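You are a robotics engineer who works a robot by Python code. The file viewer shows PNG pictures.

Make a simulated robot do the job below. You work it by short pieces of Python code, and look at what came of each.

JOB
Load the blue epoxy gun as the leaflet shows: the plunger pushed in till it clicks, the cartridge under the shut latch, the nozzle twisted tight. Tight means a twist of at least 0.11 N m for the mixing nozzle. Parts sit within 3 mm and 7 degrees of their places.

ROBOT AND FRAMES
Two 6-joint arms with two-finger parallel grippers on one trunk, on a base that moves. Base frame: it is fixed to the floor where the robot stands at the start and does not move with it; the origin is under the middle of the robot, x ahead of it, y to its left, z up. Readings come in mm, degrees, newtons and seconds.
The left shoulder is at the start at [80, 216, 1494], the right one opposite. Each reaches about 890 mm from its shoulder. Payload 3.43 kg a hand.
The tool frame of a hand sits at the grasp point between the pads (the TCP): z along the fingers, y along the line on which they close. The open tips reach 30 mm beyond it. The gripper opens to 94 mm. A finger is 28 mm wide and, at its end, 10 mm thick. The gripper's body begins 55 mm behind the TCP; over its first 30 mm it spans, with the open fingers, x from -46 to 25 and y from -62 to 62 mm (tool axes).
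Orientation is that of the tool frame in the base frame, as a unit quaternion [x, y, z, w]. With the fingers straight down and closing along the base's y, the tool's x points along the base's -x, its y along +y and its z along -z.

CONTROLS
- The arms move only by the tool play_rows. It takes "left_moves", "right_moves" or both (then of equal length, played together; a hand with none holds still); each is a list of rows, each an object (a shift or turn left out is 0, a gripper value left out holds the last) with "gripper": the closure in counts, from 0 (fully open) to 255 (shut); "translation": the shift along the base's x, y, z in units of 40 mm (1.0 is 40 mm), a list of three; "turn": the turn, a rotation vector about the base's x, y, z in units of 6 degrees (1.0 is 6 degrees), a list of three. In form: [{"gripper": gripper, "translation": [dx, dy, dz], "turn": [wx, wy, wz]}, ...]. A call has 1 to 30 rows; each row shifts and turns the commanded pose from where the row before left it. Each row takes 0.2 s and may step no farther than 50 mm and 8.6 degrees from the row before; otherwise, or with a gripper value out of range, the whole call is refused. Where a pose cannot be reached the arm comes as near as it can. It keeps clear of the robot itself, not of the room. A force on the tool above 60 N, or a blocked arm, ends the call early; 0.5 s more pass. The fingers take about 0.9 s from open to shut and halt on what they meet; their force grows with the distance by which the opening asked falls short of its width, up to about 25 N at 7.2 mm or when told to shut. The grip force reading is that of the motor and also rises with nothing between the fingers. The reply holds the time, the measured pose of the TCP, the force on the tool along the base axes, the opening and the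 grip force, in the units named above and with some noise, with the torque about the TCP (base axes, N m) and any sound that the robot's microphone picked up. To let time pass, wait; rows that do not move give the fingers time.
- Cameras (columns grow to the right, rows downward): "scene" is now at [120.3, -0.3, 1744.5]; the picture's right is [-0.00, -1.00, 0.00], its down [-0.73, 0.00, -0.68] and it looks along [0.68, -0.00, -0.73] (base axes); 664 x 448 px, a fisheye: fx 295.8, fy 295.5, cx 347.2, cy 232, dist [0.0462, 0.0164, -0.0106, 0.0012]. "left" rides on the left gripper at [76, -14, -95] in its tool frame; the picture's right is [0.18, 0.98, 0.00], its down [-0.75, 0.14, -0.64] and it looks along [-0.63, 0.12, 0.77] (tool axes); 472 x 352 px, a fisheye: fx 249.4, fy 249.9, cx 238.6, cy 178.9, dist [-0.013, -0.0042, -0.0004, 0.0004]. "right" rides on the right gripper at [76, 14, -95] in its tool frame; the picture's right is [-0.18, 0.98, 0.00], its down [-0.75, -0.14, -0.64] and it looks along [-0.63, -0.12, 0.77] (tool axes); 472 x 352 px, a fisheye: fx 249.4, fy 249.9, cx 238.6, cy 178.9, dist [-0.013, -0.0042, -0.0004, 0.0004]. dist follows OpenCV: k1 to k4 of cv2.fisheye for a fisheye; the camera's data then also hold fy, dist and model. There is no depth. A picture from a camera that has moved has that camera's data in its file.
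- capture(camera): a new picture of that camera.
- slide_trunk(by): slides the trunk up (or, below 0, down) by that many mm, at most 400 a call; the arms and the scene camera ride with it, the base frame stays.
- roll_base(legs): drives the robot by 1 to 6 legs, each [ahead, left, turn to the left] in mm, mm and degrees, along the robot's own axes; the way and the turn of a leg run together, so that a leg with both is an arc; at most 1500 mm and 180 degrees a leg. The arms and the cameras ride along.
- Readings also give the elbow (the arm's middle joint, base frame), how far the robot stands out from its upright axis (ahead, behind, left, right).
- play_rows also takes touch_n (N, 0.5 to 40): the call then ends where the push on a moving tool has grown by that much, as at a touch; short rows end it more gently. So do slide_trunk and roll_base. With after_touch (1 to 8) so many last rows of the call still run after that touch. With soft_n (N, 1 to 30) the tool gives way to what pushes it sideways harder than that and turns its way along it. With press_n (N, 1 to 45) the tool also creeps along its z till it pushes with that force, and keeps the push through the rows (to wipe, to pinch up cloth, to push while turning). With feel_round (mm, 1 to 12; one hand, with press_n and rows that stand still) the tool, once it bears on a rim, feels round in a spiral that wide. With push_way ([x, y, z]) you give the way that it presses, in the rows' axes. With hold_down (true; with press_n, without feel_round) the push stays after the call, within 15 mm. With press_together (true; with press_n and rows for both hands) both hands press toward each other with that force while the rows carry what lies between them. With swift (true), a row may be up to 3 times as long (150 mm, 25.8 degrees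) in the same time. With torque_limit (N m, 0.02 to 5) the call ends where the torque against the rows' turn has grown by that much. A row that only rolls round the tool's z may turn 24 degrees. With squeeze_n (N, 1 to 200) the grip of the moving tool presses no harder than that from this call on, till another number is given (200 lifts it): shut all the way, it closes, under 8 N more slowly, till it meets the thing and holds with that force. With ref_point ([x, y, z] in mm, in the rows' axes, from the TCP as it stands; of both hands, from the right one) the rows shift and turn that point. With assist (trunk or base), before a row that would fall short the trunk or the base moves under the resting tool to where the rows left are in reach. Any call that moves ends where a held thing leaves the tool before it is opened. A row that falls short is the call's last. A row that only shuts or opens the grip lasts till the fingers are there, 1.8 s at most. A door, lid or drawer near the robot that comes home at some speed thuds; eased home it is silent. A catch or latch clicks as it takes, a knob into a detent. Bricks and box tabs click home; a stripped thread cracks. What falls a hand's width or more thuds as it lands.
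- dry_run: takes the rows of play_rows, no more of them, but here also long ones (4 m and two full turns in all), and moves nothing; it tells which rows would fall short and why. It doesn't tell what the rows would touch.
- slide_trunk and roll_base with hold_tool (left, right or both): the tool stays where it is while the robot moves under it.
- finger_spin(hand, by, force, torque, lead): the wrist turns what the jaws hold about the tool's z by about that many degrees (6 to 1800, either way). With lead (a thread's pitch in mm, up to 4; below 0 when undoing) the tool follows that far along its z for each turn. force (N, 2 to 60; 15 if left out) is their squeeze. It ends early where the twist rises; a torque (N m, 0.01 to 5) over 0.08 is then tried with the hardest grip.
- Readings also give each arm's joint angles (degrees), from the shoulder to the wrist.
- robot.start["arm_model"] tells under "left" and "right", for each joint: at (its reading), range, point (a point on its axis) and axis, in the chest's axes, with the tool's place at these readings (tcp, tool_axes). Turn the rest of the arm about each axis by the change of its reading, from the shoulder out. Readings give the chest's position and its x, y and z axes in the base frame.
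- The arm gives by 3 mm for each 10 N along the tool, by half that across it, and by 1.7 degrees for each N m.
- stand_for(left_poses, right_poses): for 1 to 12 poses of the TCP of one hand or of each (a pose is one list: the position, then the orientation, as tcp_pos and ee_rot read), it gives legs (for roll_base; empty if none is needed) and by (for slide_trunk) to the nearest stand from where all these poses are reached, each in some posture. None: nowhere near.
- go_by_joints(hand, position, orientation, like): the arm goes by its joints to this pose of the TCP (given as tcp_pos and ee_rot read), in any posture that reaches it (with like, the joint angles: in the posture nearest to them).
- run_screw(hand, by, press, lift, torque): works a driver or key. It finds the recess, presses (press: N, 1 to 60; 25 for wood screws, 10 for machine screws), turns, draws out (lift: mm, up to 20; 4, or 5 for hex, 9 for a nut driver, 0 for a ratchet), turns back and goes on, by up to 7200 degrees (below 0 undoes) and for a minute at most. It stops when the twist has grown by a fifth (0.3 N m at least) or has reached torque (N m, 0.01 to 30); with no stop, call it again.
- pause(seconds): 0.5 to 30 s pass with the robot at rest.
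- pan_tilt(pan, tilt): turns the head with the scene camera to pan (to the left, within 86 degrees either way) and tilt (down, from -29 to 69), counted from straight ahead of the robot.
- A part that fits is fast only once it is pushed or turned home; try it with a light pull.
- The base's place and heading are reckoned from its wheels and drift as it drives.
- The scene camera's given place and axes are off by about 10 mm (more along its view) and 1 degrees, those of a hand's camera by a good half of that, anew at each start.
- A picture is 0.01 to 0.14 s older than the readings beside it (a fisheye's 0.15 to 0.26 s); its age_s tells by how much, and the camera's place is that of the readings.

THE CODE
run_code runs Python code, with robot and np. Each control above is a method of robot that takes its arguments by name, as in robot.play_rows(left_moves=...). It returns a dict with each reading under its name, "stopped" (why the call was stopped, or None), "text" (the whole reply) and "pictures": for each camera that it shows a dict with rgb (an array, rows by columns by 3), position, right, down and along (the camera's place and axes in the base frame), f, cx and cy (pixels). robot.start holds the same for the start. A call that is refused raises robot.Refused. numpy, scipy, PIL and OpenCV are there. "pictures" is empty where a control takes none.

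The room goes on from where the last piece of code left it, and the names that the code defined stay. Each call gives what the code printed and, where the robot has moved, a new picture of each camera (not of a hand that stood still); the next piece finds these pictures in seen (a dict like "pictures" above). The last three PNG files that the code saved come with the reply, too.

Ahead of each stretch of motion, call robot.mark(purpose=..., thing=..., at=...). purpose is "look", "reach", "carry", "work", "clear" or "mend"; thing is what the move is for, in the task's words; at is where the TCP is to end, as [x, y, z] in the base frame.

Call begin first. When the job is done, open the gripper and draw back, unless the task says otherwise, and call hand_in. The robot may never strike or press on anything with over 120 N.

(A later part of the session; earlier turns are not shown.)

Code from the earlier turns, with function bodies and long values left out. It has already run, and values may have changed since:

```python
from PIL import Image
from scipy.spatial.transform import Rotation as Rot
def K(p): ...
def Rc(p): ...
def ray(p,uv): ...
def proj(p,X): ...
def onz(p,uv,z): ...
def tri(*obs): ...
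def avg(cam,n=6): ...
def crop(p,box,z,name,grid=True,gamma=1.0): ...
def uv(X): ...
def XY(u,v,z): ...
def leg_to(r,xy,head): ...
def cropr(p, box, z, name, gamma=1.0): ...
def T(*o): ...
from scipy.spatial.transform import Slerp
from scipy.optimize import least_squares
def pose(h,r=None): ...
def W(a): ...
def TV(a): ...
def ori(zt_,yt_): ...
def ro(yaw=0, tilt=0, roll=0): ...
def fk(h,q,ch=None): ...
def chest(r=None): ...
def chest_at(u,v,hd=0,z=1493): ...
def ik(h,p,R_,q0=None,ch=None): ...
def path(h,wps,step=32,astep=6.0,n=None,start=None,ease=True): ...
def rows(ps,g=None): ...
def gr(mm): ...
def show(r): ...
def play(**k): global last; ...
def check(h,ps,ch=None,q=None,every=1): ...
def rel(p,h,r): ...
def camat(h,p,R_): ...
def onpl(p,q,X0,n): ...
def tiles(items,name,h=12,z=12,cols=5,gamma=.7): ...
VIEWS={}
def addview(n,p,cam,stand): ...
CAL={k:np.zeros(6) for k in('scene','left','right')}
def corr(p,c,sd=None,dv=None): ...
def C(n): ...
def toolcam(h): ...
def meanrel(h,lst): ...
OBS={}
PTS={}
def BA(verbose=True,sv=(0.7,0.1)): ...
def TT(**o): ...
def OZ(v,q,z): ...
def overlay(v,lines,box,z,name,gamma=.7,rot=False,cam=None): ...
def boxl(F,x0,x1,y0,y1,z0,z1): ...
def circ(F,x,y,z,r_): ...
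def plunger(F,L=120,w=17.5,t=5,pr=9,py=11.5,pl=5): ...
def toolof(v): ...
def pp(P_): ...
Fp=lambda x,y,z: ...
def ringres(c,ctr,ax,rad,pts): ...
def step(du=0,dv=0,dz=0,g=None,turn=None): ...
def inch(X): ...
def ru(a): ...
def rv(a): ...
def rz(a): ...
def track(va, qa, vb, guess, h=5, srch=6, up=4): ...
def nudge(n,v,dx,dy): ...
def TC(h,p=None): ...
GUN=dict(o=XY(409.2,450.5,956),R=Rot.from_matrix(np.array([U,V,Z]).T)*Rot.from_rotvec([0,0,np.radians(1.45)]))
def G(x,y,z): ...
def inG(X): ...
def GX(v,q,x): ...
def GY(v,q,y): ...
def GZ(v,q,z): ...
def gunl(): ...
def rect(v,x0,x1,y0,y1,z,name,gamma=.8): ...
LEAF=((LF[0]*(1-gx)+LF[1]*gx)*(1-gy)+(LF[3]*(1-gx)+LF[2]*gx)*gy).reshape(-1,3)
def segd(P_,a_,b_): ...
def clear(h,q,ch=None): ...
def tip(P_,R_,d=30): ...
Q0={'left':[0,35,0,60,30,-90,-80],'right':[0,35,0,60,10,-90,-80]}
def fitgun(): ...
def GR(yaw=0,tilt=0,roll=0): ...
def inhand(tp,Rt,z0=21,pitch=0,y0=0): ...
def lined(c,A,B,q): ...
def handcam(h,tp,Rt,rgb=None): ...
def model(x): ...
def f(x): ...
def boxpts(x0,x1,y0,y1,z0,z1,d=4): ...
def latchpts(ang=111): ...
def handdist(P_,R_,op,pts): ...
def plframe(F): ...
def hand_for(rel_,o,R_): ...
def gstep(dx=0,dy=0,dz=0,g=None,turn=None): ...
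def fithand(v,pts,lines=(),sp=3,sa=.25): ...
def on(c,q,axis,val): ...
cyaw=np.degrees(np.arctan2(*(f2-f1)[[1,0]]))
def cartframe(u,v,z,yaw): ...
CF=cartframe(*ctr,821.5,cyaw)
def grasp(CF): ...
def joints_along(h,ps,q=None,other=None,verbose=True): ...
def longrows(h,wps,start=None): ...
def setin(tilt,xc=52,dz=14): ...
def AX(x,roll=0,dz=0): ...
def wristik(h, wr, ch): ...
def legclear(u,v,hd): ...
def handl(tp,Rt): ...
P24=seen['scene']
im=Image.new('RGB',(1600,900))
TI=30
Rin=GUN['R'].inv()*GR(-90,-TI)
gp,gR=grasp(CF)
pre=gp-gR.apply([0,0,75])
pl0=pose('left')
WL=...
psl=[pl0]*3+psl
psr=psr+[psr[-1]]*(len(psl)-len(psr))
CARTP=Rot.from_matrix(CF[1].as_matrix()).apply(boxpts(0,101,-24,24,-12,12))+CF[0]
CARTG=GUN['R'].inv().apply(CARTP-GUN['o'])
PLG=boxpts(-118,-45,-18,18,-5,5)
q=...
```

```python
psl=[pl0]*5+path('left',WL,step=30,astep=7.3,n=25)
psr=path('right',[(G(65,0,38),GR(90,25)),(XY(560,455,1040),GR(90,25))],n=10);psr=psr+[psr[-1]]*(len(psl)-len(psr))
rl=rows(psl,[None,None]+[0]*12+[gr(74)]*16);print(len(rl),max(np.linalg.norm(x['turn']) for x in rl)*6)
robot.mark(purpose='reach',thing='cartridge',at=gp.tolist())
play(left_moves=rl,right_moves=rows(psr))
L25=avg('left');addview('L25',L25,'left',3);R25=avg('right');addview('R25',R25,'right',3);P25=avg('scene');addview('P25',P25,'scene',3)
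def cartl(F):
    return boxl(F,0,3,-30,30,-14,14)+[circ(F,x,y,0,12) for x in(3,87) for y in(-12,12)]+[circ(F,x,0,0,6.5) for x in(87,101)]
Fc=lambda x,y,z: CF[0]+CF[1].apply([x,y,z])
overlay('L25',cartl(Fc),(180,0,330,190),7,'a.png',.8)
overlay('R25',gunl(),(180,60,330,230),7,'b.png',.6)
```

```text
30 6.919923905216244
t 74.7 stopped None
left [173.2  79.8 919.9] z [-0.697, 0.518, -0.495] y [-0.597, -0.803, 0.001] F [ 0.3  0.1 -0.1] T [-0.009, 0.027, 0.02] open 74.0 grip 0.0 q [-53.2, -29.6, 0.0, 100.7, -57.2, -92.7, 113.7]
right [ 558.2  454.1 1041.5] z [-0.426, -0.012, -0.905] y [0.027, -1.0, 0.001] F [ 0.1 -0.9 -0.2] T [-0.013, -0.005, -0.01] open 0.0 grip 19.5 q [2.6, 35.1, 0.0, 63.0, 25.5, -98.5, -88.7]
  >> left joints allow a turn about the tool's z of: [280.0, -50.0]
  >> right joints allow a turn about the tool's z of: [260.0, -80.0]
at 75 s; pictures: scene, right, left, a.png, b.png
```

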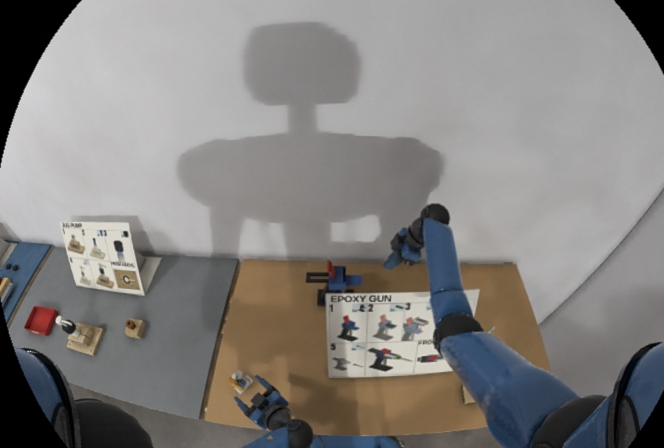

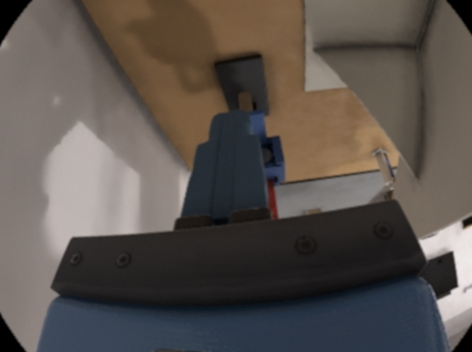

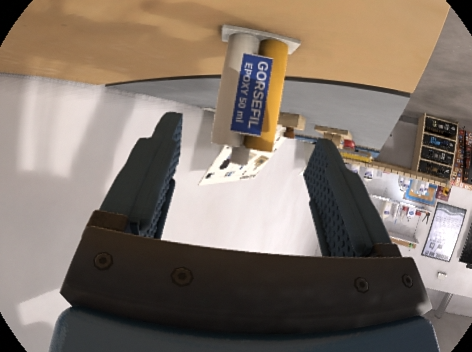

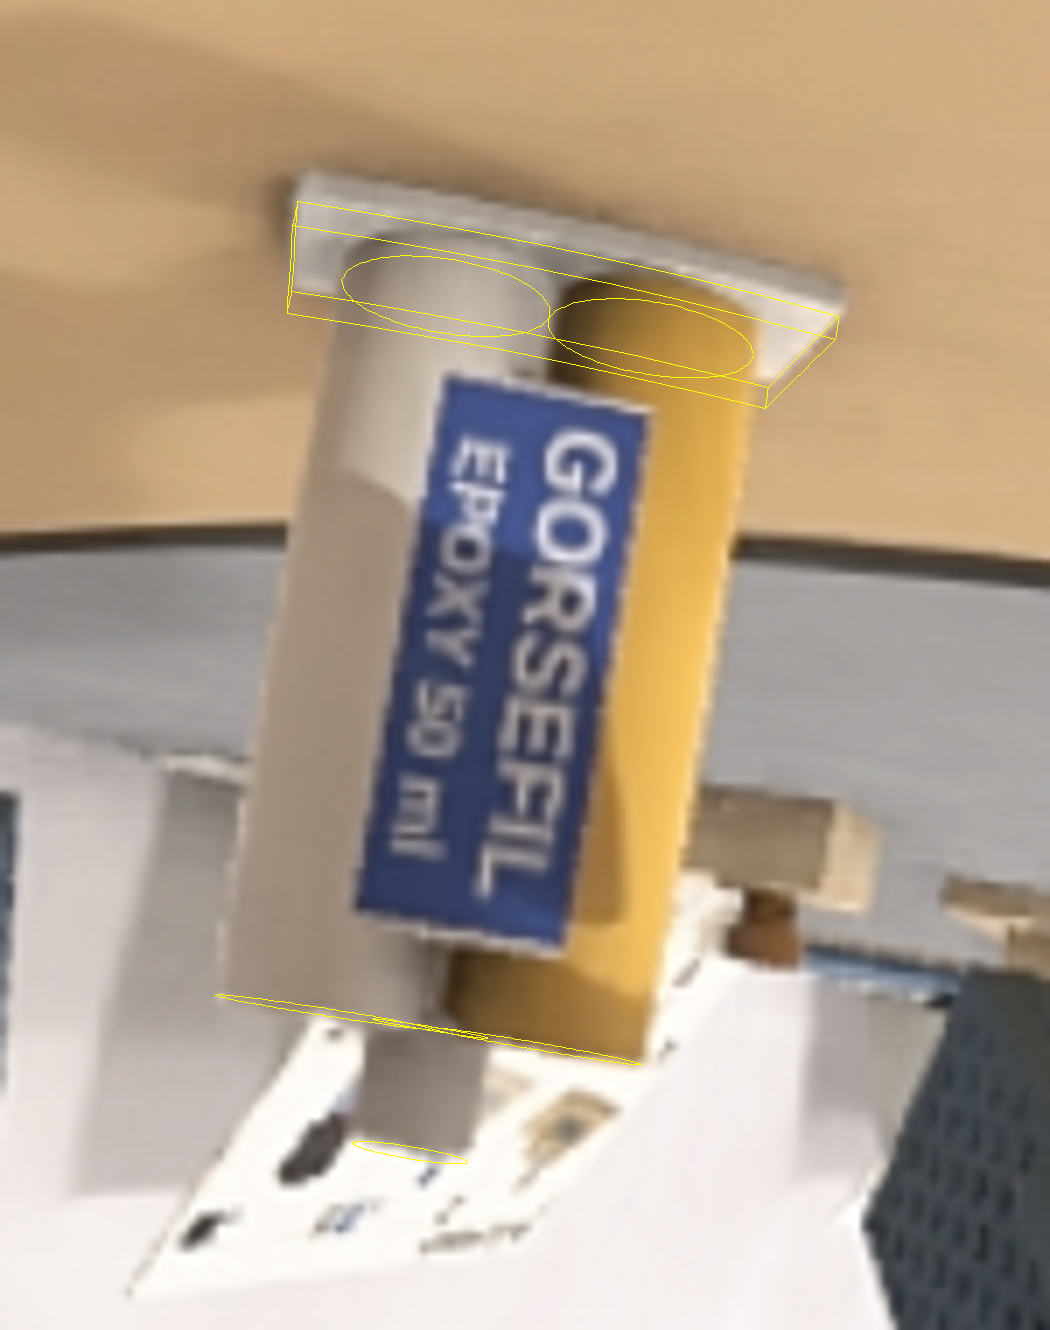

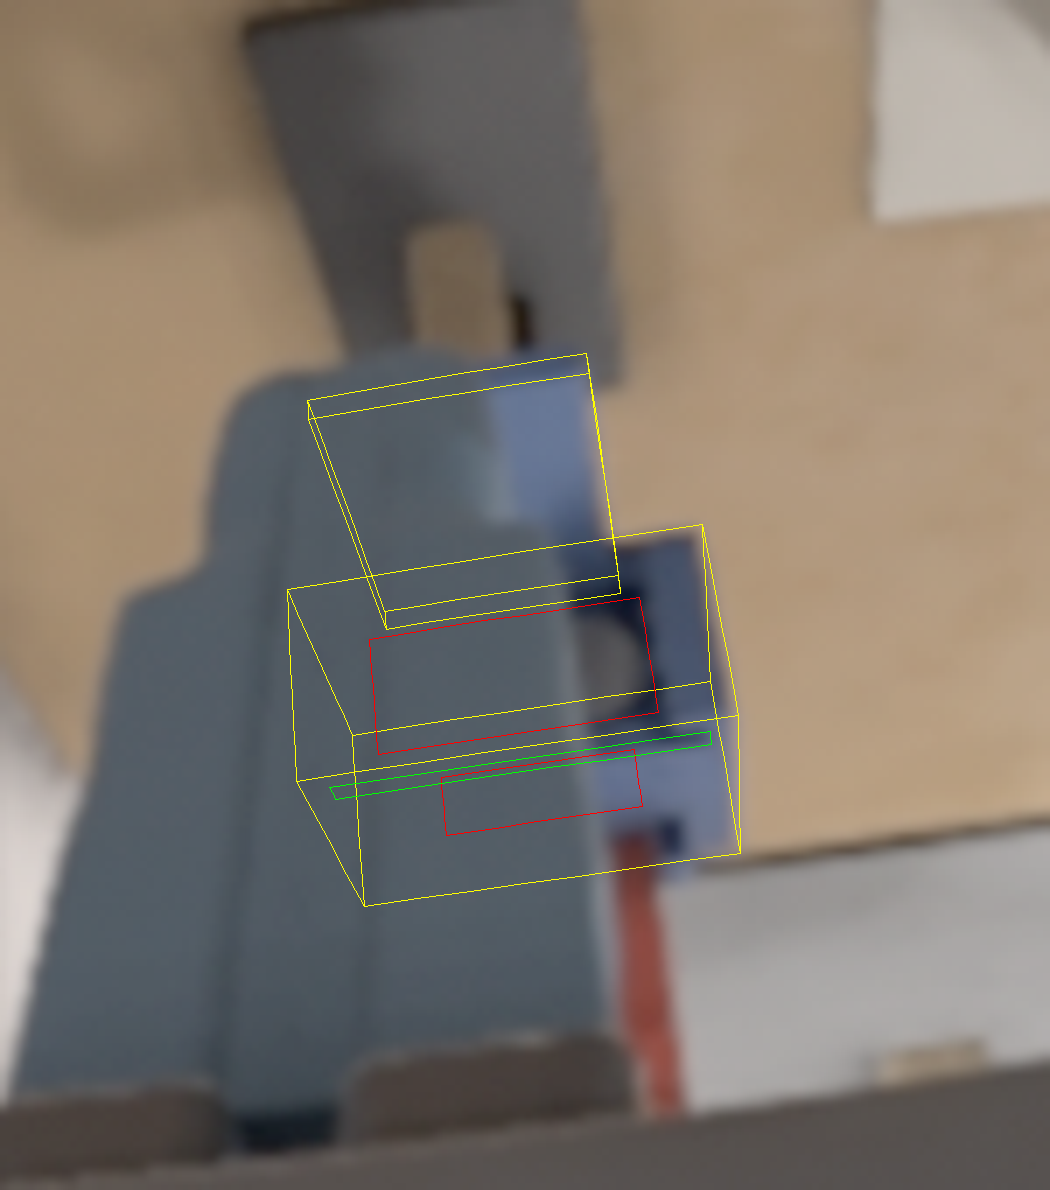

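```python
for n,a_,b_ in[('cl_wb',(243.4,53.3),(360.8,63.7)),('cl_ab',(272.8,58.2),(372.5,55.3)),('cl_wt',(230.3,129.6),(382,77.3)),('cl_at',(260.3,134.8),(396,68))]: OBS[n]={'L25':a_,'L1':b_}
OBS['ct_top']['L25']=(238.7,163.3);OBS['ct_w']['L25']=(226.5,143.7)
OBS['ct_f1']['L25']=(300.4,42);OBS['ct_f2']['L25']=(223,25.6)
sg=BA(False);print({k:np.round(v,2).tolist() for k,v in CAL.items()},VIEWS['L25']['dv'])
for n in PTS:
    if n[:2] in('ct','cl'): print(n,uv(PTS[n]),CF[1].inv().apply(PTS[n]-CF[0]),[np.round(proj(C(v),PTS[n])-q,1).tolist() for v,q in OBS[n].items()])
c=C('L25')
def onC(c,q,axis,val,CF): 
    n=CF[1].apply(np.eye(3)[axis]);return CF[1].inv().apply(onpl(c,q,CF[0]+n*val,n)-CF[0])
print([onC(c,q,2,14,CF) for q in[(223.3,24),(300.7,40.3),(222.7,27.3),(300,43.7)]],[onC(c,q,2,0,CF) for q in[(211.5,141.5),(271.5,151),(230,161.5),(247,164.3),(226,41),(288,50)]])
fitgun()
```

```text
{'scene': [-0.59, 4.73, -3.83, -0.47, 1.34, -0.05], 'left': [-5.74, -1.62, 6.05, 0.19, 0.12, -0.15], 'right': [4.09, 4.44, 4.77, -0.39, -0.64, 0.14]} [ 0.1  0.1  0.3  0.   0.  -0. ]
ct_top [109.7 125.7 922.1] [100.6   0.1   0.7] [[0.1, 0.0], [-0.1, -0.0], [-0.2, 0.0], [-0.0, -0.1]]
ct_w [116.8 135.8 908.5] [ 87.  -12.2   0.4] [[0.6, -0.2], [0.1, -0.4], [-0.8, -0.2]]
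ct_f1 [102.3  93.3 819.6] [-1.9 30.5 14. ] [[0.0, 0.0], [-0.3, 0.3], [-0.3, -0.1], [0.2, 0.0]]
ct_f2 [137.5 142.3 819.3] [ -2.2 -29.8  13.1] [[-0.0, 0.2], [-0.3, -0.2], [-0.0, 0.1]]
ct_f3 [115.3 158.4 821.7] [  0.2 -29.5 -14.3] [[0.0, -0.0], [0.0, 0.0]]
cl_wb [125.4 127.7 839.2] [ 17.7 -10.9  12.1] [[0.2, 0.1], [-0.3, 0.2]]
cl_ab [112.5 109.8 838.4] [16.9 11.2 12.4] [[0.0, 0.0], [-0.1, 0.0]]
cl_wt [125.8 127.6 897.7] [ 76.2 -11.   12.5] [[0.1, 0.1], [-0.2, 0.1]]
cl_at [112.5 109.9 897.8] [76.3 11.1 12.3] [[0.1, 0.0], [-0.1, 0.1]]
[array([ -3.3, -29.8,  14. ]), array([-3.5, 30.5, 14. ]), array([ -0.4, -29.7,  14. ]), array([-0.3, 30.2, 14. ])] [array([ 87.1, -23.3,   0. ]), array([87. , 24.3,  0. ]), array([100.3,  -6.8,  -0. ]), array([100.4,   6.7,   0. ]), array([  5.3, -25.7,  -0. ]), array([ 2. , 24.8,  0. ])]
gun [411.1 452.4 954.8] 1.41 0.3374026853587111
at 75 s; pictures: none, as the robot has not moved
```

```python
CF=(CF[0]+CF[1].apply([-3.4,.25,.2]),CF[1])
def cartl(F): return boxl(F,0,3,-30,30,-14,14)+[circ(F,x,y,0,12) for x in(3,90.4) for y in(-12,12)]+[circ(F,x,0,0,6.75) for x in(90.4,103.8)]
Pin=np.array([58-14*np.tan(np.radians(TI)),0,-14])-Rin.apply([0,0,30])
gp,gR=grasp(CF);cur=toolof('L25')
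ps=path('left',[(gp,gR)],n=7,start=cur)
print(uv(gp),uv(gp+gR.apply([100,-14,-115])),uv(gp+gR.apply([90,-14,-88])))
robot.mark(purpose='reach',thing='cartridge',at=gp.tolist())
play(left_moves=rows(ps,[gr(70)]*4+[gr(60)]*3))
L26=avg('left',4);addview('L26',L26,'left',3)
Fc=lambda x,y,z: CF[0]+CF[1].apply([x,y,z])
overlay('L26',cartl(Fc),(150,20,350,260),5,'a.png',.8)
tp,Rt=toolof('L26');print(CF[1].inv().apply(tp-CF[0]),Pin,np.degrees((gR.inv()*Rt).as_rotvec()))
```

```text
[118.9 118.8 883. ] [247.5  41.  853.9] [224.7  57.9 849.1]
t 76.5 stopped None
left [117.2 117.4 884.4] z [-0.696, 0.515, -0.5] y [-0.595, -0.804, 0.001] F [ 0.4 -0.5  1.2] T [-0.014, 0.018, 0.01] open 60.0 grip 0.0 q [-25.7, -27.6, 0.0, 92.6, -66.1, -67.5, 106.8]
right [ 558.1  454.  1041.6] z [-0.426, -0.012, -0.905] y [0.027, -1.0, 0.001] F [-0.3 -0.2  0.1] T [0.018, -0.009, 0.01] open 0.0 grip 19.7 q [2.6, 35.1, 0.0, 63.0, 25.4, -98.5, -88.7]
  >> left joints allow a turn about the tool's z of: [280.0, -60.0]
[67.5  1.8 13.1] [64.9  0.  12. ] [-0.   0.1  0.1]
at 76 s; pictures: scene, left, a.png
```

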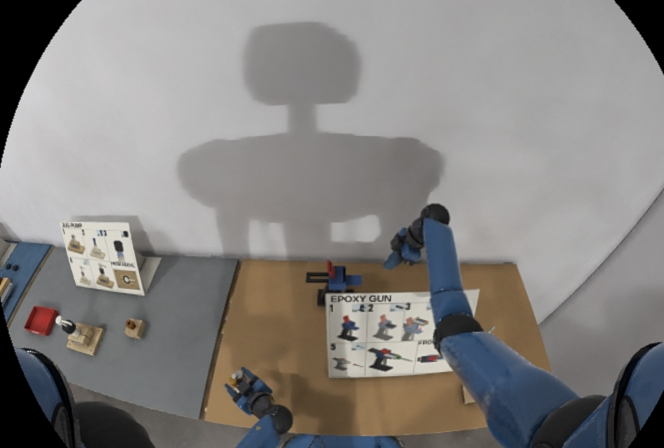

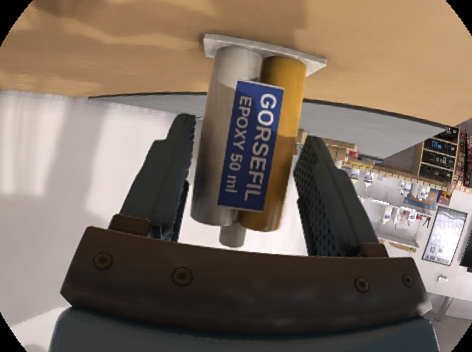

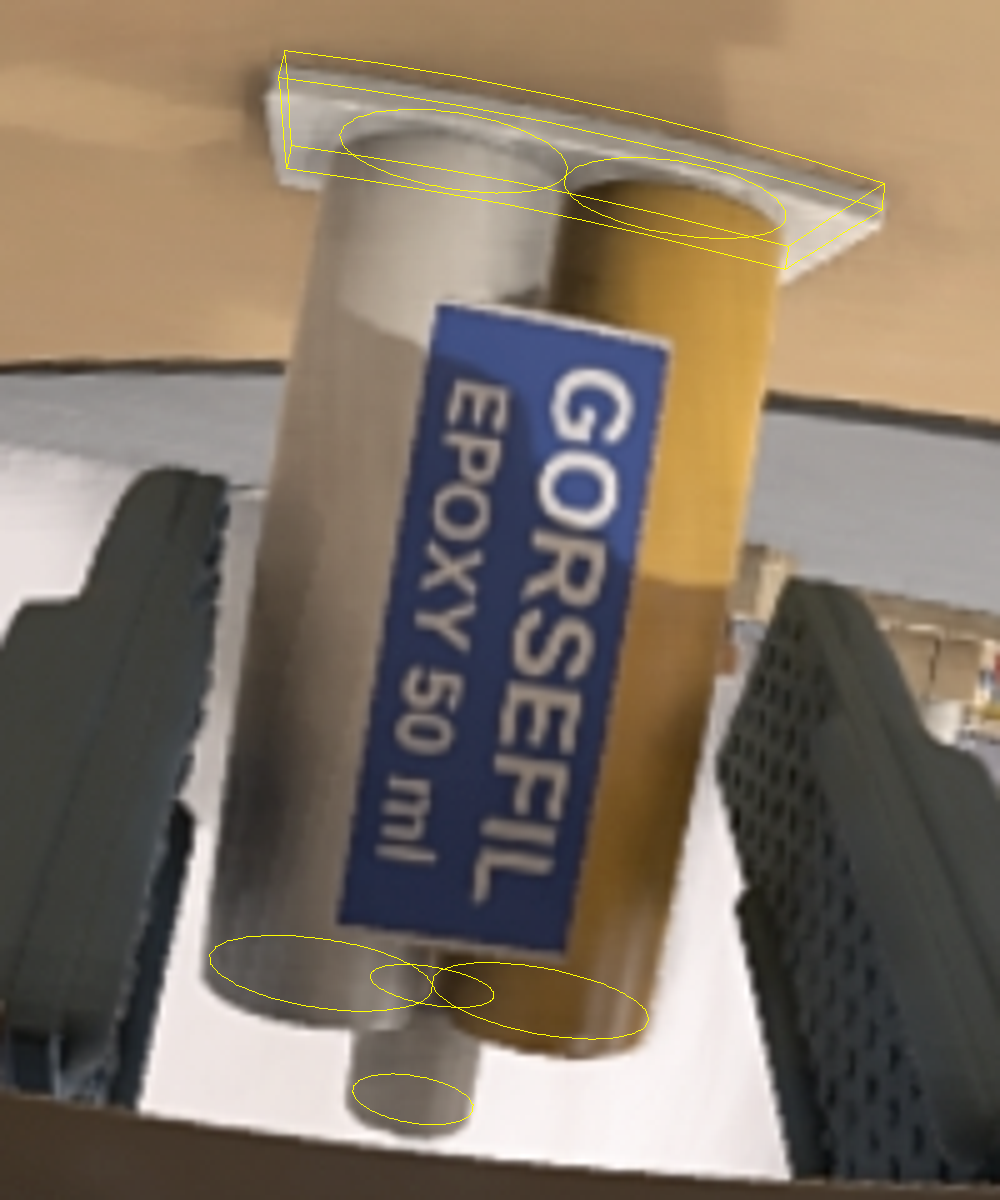

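```python
CM={'wb':(20.7,-11.1,12.2),'ab':(20.7,11.1,12.2),'wt':(79.7,-11.1,12.2),'at':(79.7,11.1,12.2),'fw0':(0,-30,14),'fa0':(0,30,14),'fw3':(3,-30,14),'fa3':(3,30,14),'bw3':(3,-30,-14),'out':(103.8,0,0)}
def fitobj(c,obs,model_,p0,R0_,sp=5,sa=3):
    def m(x): return p0+R0_.apply(x[:3]),R0_*Rot.from_rotvec(np.radians(x[3:]))
    def f(x):
        o,R_=m(x);return np.concatenate([np.ravel([(proj(c,o+R_.apply(model_[k]))-q)/.5 for k,q in obs.items()]),x[:3]/sp,x[3:]/sa])
    o=least_squares(f,np.zeros(6));print('fit',np.round(o.x,2).tolist(),'res',o.fun[:-6]*.5);return m(o.x)
CH0=(Rin.inv().apply(-Pin),Rin.inv())
CH=fitobj(TC('left'),dict(wb=(237.2,80.2),ab=(284,88),wt=(217.3,204.5),at=(263.2,210.5),fw3=(202.6,38.3),fa3=(326.3,64.5),bw3=(205.3,56.3),out=(231.7,241.5)),CM,*CH0,sa=1)
print('grip point in tool',CH[0]+CH[1].apply([58,0,0]))
dy=(CH[0]+CH[1].apply([58,0,0]))[1]
tp,Rt=pose('left')
robot.mark(purpose='reach',thing='cartridge',at=gp.tolist())
play(left_moves=[{'translation':(Rt.apply([0,dy,0])/40).tolist(),'gripper':gr(54)},{'gripper':gr(48)},{'gripper':255},{}])
L27=avg('left',4);crop(L27,(150,20,350,260),5,'a.png',gamma=.8)
```

```text
fit [-0.72, -2.35, -0.16, 0.54, 0.6, 0.37] res [-0.1 -0.2 -0.3  1.   0.4  0.1 -0.2 -0.1  0.5 -0.1 -0.6 -0.7  0.4 -0.7
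 -0.   0.5]
grip point in tool [ 0.2 -2.  14.9]
t 77.9 stopped None
left [120.1 120.1 883.6] z [-0.697, 0.514, -0.5] y [-0.593, -0.805, -0.001] F [ 0.   0.3 -0.2] T [-0.027, 0.013, -0.02] open 50.2 grip 24.8 q [-25.9, -27.2, 0.0, 92.3, -66.0, -67.7, 106.8]
right [ 558.2  454.1 1041.6] z [-0.426, -0.012, -0.905] y [0.027, -1.0, 0.001] F [-0.4  0.1  0.2] T [0.045, 0.0, 0.0] open 0.0 grip 20.1 q [2.6, 35.1, 0.0, 63.0, 25.4, -98.5, -88.7]
  >> left joints allow a turn about the tool's z of: [280.0, -60.0]
at 78 s; pictures: scene, left, a.png
```

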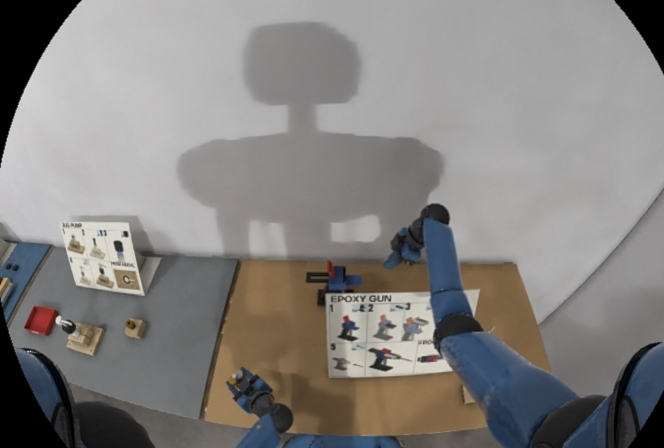

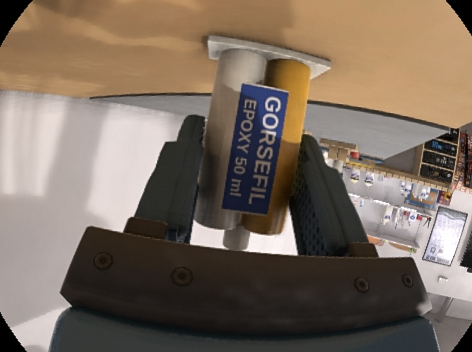

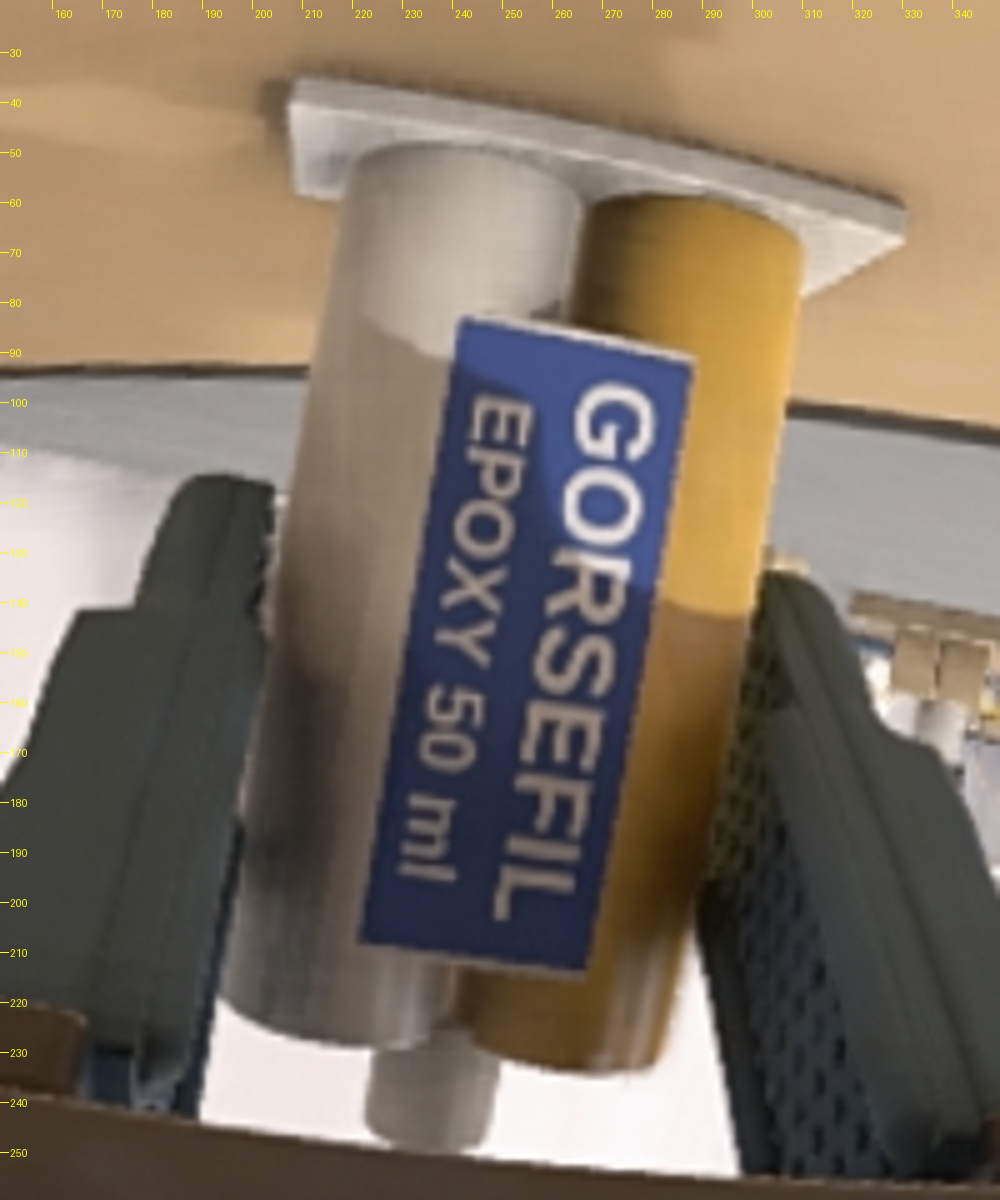

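```python
tcL=TC('left',L27)
CH=fitobj(tcL,dict(wb=(241.3,83.3),ab=(288.3,91.5),wt=(221.3,207.7),at=(266.8,213.7),fw0=(208.3,35.2),fw3=(207,40.3),fa0=(330.8,61.3),fa3=(330.5,67.3),bw3=(209.2,58.2)),CM,*CH,sa=1)
print(CH[0]+CH[1].apply([58,0,0]),np.degrees((CH0[1].inv()*CH[1]).as_rotvec()))
def axdist(c,q,o,d):
    r_=ray(c,q);n=np.cross(r_,d);n/=np.linalg.norm(n);return (c['position']-o)@n
for y,qs in((-12,[(217.3,61),(211,93),(205,130),(193,215)]),(12,[(310,72),(307,100),(303,128),(284,222)])):
    print([round(axdist(tcL,q,CH[0]+CH[1].apply([0,y,0]),CH[1].apply([1,0,0])),1) for q in qs])
Fh=lambda x,y,z: CH[0]+CH[1].apply([x,y,z])
L=[([[x,y*25.1,z] for x,z in[(14,-30),(14,30),(-14,30),(-14,-30)]],(0,255,255)) for y in(-1,1)]+[([Fh(x,y*24,0) for x in(3,90)],(255,0,0)) for y in(-1,1)]
overlay(None,cartl(Fh)+L,(170,20,350,260),6,'a.png',.55,cam=tcL)
```

```text
fit [1.22, 2.28, 0.72, 0.53, -0.1, -0.14] res [ 0.1 -0.3 -0.2  0.7  0.1  0.3 -0.   0.2  0.1 -0.3  0.2  0.3 -0.1  0.1
 -0.4 -0.5  0.3 -0.4]
[-0.4  0.2 13.5] [1.1 0.5 0.2]
[np.float64(12.4), np.float64(12.7), np.float64(12.6), np.float64(12.9)]
[np.float64(-11.9), np.float64(-12.3), np.float64(-12.5), np.float64(-12.0)]
at 78 s; pictures: a.png
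```

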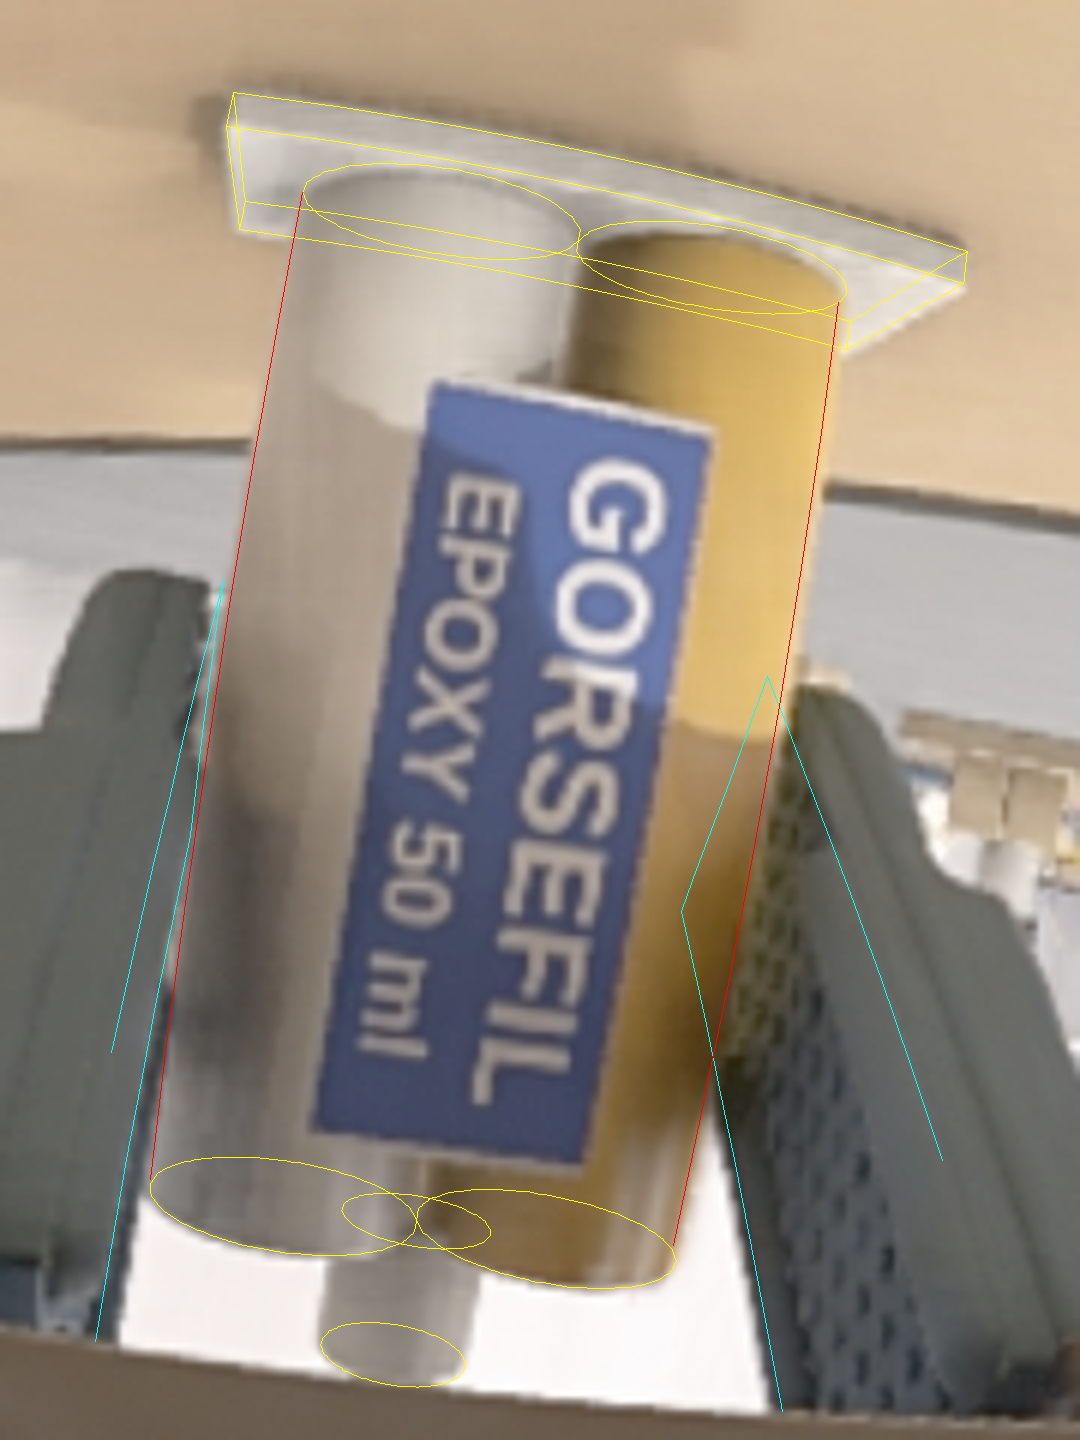

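```python
tp,Rt=pose('left');dvec=Rt.apply([0,0,16])+[0,0,2]
robot.mark(purpose='reach',thing='cartridge',at=(tp+dvec).tolist())
play(left_moves=[{'gripper':gr(60)},{'translation':(dvec/80).tolist()},{'translation':(dvec/80).tolist()},{'gripper':gr(52)},{'gripper':255},{}])
L27=avg('left',4);crop(L27,(150,20,360,270),5,'a.png',gamma=.8)
```

```text
t 80.6 stopped None
left [107.7 126.7 877.7] z [-0.696, 0.515, -0.5] y [-0.595, -0.804, 0.001] F [ 0.3 -0.6  0.7] T [-0.023, 0.022, -0.01] open 51.5 grip 24.6 q [-20.3, -26.2, 0.0, 90.4, -67.8, -62.7, 105.4]
right [ 558.1  454.  1041.6] z [-0.426, -0.012, -0.905] y [0.027, -1.0, 0.001] F [-0.3  0.4  0.1] T [-0.04, -0.014, -0.02] open 0.0 grip 19.9 q [2.6, 35.1, 0.0, 63.0, 25.5, -98.4, -88.7]
  >> left joints allow a turn about the tool's z of: [270.0, -60.0]
at 81 s; pictures: scene, left, a.png
```

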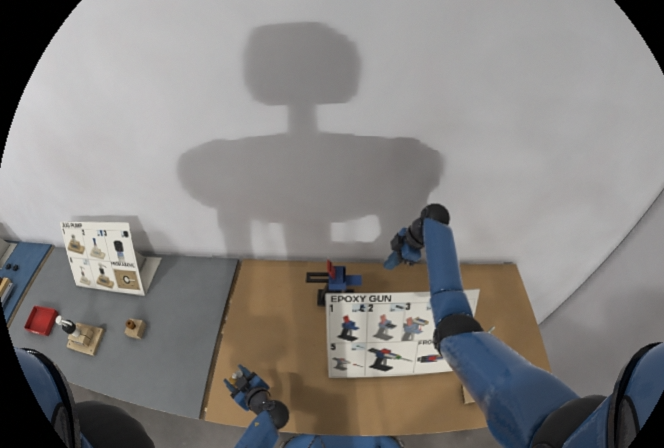

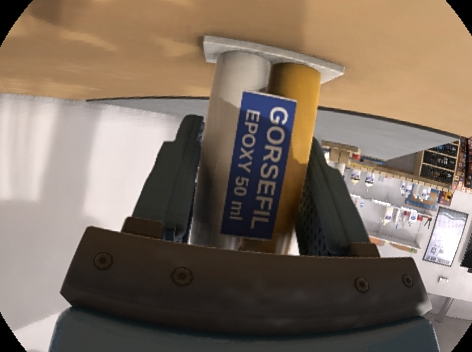

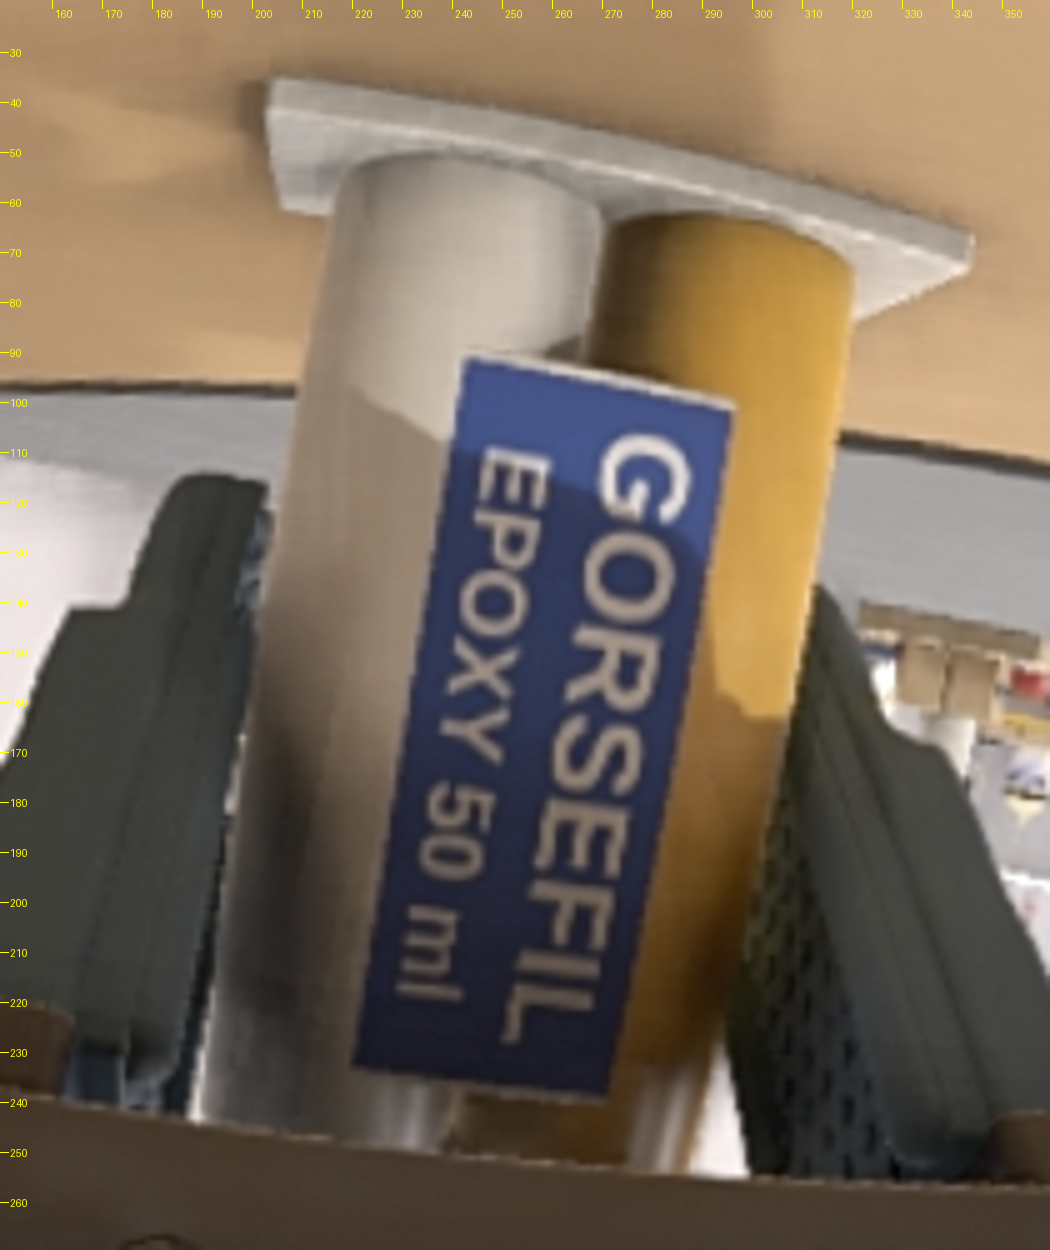

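```python
tcL=TC('left',L27)
CH=fitobj(tcL,dict(wb=(242,90.8),ab=(296.7,101),wt=(219.8,232.7),at=(271.3,238),fw0=(204.3,34.8),fw3=(202.5,40.5),fa0=(344.7,66.5),fa3=(343.7,73.3),bw3=(205.7,61.3)),CM,CH[0]-[0,0,15],CH[1],sa=1)
print(CH[0]+CH[1].apply([58,0,0]),np.degrees((CH0[1].inv()*CH[1]).as_rotvec()))
seat=hand_for(CH,G(.7,0,0),GUN['R']);print(inG(seat[0]));pp(seat)
p0,R0_=pose('left');Rs=seat[1]
sl=Slerp([0,1],Rot.concatenate([R0_,Rs]));print(np.degrees((Rs*R0_.inv()).magnitude()))
WL=[(p0+[0,0,28],R0_),(XY(135,175,985),sl(.3)),(XY(185,290,1085),sl(.65)),(XY(275,450,1120),Rs)]
psl=path('left',WL,step=30,astep=6.5);print(len(psl))
q=None
for p_,R_ in psl:
    q,e=ik('left',p_,R_,q);print(uv(p_),q,round(e),clear('left',q),np.round(TV((R_*CH[1]).apply([1,0,0])),2).tolist(),min(handdist(p_,R_,51,np.vstack([latchpts(),PLG])).values()))
print(robot.dry_run(left_moves=rows(psl))['text'])
for st in[(640,-188,0,1460),(640,-188,0,1440),(670,-188,0,1460)]:
    ch=chest_at(*st);print(st)
    for h,n,p_,R_ in[('left','seat',*seat),('left','above',seat[0]+[0,0,45],seat[1]),('left','latch0',*tip(G(-60,0,62),GR(-90,10))),('left','latch1',*tip(G(12,0,28),GR(-90,10))),('left','hold',*tip(G(-22,0,-8),GR(-90,0))),('right','holdc',*tip(G(62,0,-14),GR(90,25))),('right','noz',XY(874,269,925),ro(0,0))]:
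        q,e=ik(h,p_,R_,Q0[h],ch);print('  ',h,n,q,round(e),clear(h,q,ch))
```

```text
fit [-0.98, -0.08, 2.42, -0.31, 0.06, -0.01] res [ 0.6 -0.1 -0.4  0.5  0.3  0.3 -0.6  0.7  0.  -0.2  0.4  0.7 -0.6 -0.3
 -0.2 -0.8  0.4 -0.9]
[ 1.6  0.  -3. ] [0.8 0.6 0.2]
[58.6 -0.1 -3.4]
[469.7 453.7 951.3] x [-0.871, -0.012, 0.491] y [-0.021, 1.0, -0.013] z [-0.491, -0.022, -0.871]
153.93610081519378
28
[107.7 126.7 877.7] [-20.  -26.2   0.   90.3 -68.  -62.5 105.4] 0 (235, 157) [-0.01, 0.0, 1.0] 298.9
[107.7 126.7 890.8] [-20.  -27.3   0.   93.6 -66.9 -63.3 103.1] 0 (241, 161) [-0.01, 0.0, 1.0] 298.9
[107.8 126.8 909.9] [-19.6 -28.9   0.   98.6 -65.2 -63.9  98. ] 0 (250, 169) [-0.0, 0.02, 1.0] 298.6
[109.  128.9 925.1] [-17.9 -30.5   0.  103.4 -62.3 -62.2  87.3] 0 (261, 177) [0.02, 0.1, 0.99] 295.0
[111.7 133.4 937.4] [-16.4 -31.3   0.  107.2 -59.  -60.9  76.7] 0 (268, 181) [0.06, 0.17, 0.98] 289.3
[115.4 139.8 947.7] [-15.1 -31.4   0.  110.2 -55.3 -60.4  66.1] 0 (271, 183) [0.1, 0.24, 0.97] 282.1
[119.9 147.6 956.6] [-14.  -30.9   0.  112.7 -51.3 -60.6  55.5] 0 (272, 182) [0.14, 0.3, 0.94] 274.0
[124.9 156.3 965.1] [-13.1 -30.    0.  114.8 -47.3 -61.7  45.1] 0 (271, 174) [0.19, 0.36, 0.91] 265.8
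[129.9 165.4 974.1] [-12.4 -28.7   0.  116.8 -43.4 -63.5  34.8] 0 (269, 166) [0.24, 0.41, 0.88] 258.1
[134.7 174.5 984.3] [-11.7 -27.2   0.  118.8 -39.7 -66.2  24.7] 0 (267, 158) [0.29, 0.46, 0.84] 251.9
[139.4 184.  996.2] [-11.1 -25.3   0.  120.8 -36.3 -69.8  14.8] 0 (265, 152) [0.35, 0.5, 0.8] 246.7
[ 144.3  195.  1009.1] [-10.6 -22.7   0.  122.4 -33.3 -74.2   5.4] 0 (260, 145) [0.4, 0.53, 0.75] 241.5
[ 149.5  207.3 1022.7] [-10.3 -19.6   0.  123.6 -31.  -79.1  -3.5] 0 (255, 138) [0.46, 0.55, 0.7] 236.5
[ 155.   220.7 1036.2] [-10.2 -15.9   0.  124.1 -29.2 -84.4 -11.9] 0 (247, 131) [0.52, 0.56, 0.64] 227.3
[ 160.8  234.9 1049.4] [-10.2 -11.8   0.  124.  -27.9 -89.8 -19.7] 0 (240, 123) [0.58, 0.57, 0.59] 218.3
[ 167.   249.8 1061.5] [-10.4  -7.5   0.  123.1 -27.2 -94.9 -27. ] 0 (234, 116) [0.63, 0.56, 0.53] 209.6
[ 173.6  265.2 1072.3] [-10.8  -3.1   0.  121.3 -26.8 -99.5 -33.8] 0 (228, 108) [0.69, 0.55, 0.47] 201.1
[ 180.7  280.9 1081. ] [ -11.2    1.2    0.   118.8  -26.7 -103.5  -40.2] 0 (223, 99) [0.74, 0.53, 0.41] 192.6
[ 188.2  296.7 1087.5] [ -11.7    5.4    0.   115.6  -26.8 -106.8  -46.1] 0 (217, 91) [0.79, 0.5, 0.36] 183.9
[ 196.6  313.1 1093.5] [ -12.4    9.7    0.   111.7  -27.1 -109.6  -51.6] 0 (210, 82) [0.83, 0.46, 0.3] 174.7
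[ 205.7  330.3 1099.3] [ -13.1   13.9    0.   107.2  -27.5 -111.9  -56.9] 0 (201, 74) [0.87, 0.42, 0.25] 165.4
[ 215.5  348.3 1104.6] [ -13.9   18.3    0.   102.   -28.  -113.6  -62. ] 0 (192, 68) [0.91, 0.37, 0.2] 156.5
[ 226.   366.9 1109.4] [ -14.8   22.7    0.    96.1  -28.5 -114.8  -66.7] 0 (184, 65) [0.94, 0.31, 0.15] 146.1
[ 237.1  386.3 1113.5] [ -15.7   27.2    0.    89.4  -29.1 -115.   -71.1] 1 (176, 66) [0.96, 0.25, 0.1] 136.5
[ 248.8  406.2 1116.7] [ -16.5   32.     0.    81.7  -29.5 -115.   -75.1] 0 (172, 71) [0.98, 0.18, 0.07] 128.7
[ 261.   426.8 1118.9] [ -17.4   37.2    0.    72.6  -29.8 -114.1  -78.7] 0 (170, 81) [0.99, 0.11, 0.03] 117.0
[ 270.5  442.5 1119.8] [ -18.1   41.5    0.    64.7  -29.9 -112.6  -80.9] 0 (172, 90) [1.0, 0.05, 0.01] 109.5
[ 275.  450. 1120.] [ -18.4   43.6    0.    60.5  -30.  -111.7  -81.8] 0 (175, 95) [1.0, 0.02, 0.0] 105.9
every row is in reach
(640, -188, 0, 1460)
   left seat [-14.4  44.6   0.   34.2 -28.1 -88.3 -71.3] 0 (70, 71)
   left above [-14.4  41.4   0.   48.3 -28.3 -98.1 -76.6] 0 (89, 70)
   left latch0 [  11.6   38.4    0.    67.1   10.3 -107.   -97.3] 0 (121, 74)
   left latch1 [   4.3   36.     0.    65.2   10.2 -101.6  -90.9] 0 (99, 71)
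   left hold [  3.6  35.7   0.   59.9  -0.  -95.6 -92.2] 0 (82, 71)
   right holdc [-26.9  57.9   0.   12.5  25.5 -59.1 -75.1] 14 (109, 55)
   right noz [   2.8    3.6    0.    98.3    0.  -101.9   -2.8] 0 (115, 19)
(640, -188, 0, 1440)
   left seat [-14.4  42.7   0.   41.5 -28.1 -93.1 -73.9] 0 (58, 71)
   left above [ -14.4   41.     0.    52.7  -28.7 -101.6  -78.5] 0 (79, 70)
   left latch0 [  11.6   39.     0.    69.5   10.5 -110.1  -96.7] 0 (111, 74)
   left latch1 [   4.3   36.4    0.    68.1   10.3 -104.8  -90.3] 0 (89, 71)
   left hold [  3.6  35.8   0.   63.4  -0.  -99.2 -92.2] 0 (72, 71)
   right holdc [-26.8  59.6   0.   12.5  25.3 -61.8 -74.4] 7 (107, 62)
   right noz [   2.8    3.9    0.   101.5    0.  -105.4   -2.8] 0 (115, 19)
(670, -188, 0, 1460)
   left seat [-11.6  42.1   0.   38.9 -28.5 -89.  -74.9] 0 (65, 71)
   left above [-11.6  39.7   0.   51.5 -28.8 -98.  -79.8] 0 (86, 70)
   left latch0 [  14.5   39.7    0.    64.8   10.2 -106.5 -100.4] 0 (122, 74)
   left latch1 [   7.3   36.6    0.    64.1   10.2 -101.6  -94. ] 0 (100, 71)
   left hold [  6.7  36.3   0.   58.8  -0.  -95.2 -95.2] 0 (83, 71)
   right holdc [-29.4  58.1   0.   12.5  25.  -56.6 -72.5] 24 (107, 45)
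   right noz [  -1.8    3.5    0.    98.4    0.  -101.9    1.8] 0 (115, 19)
at 81 s; pictures: scene
```

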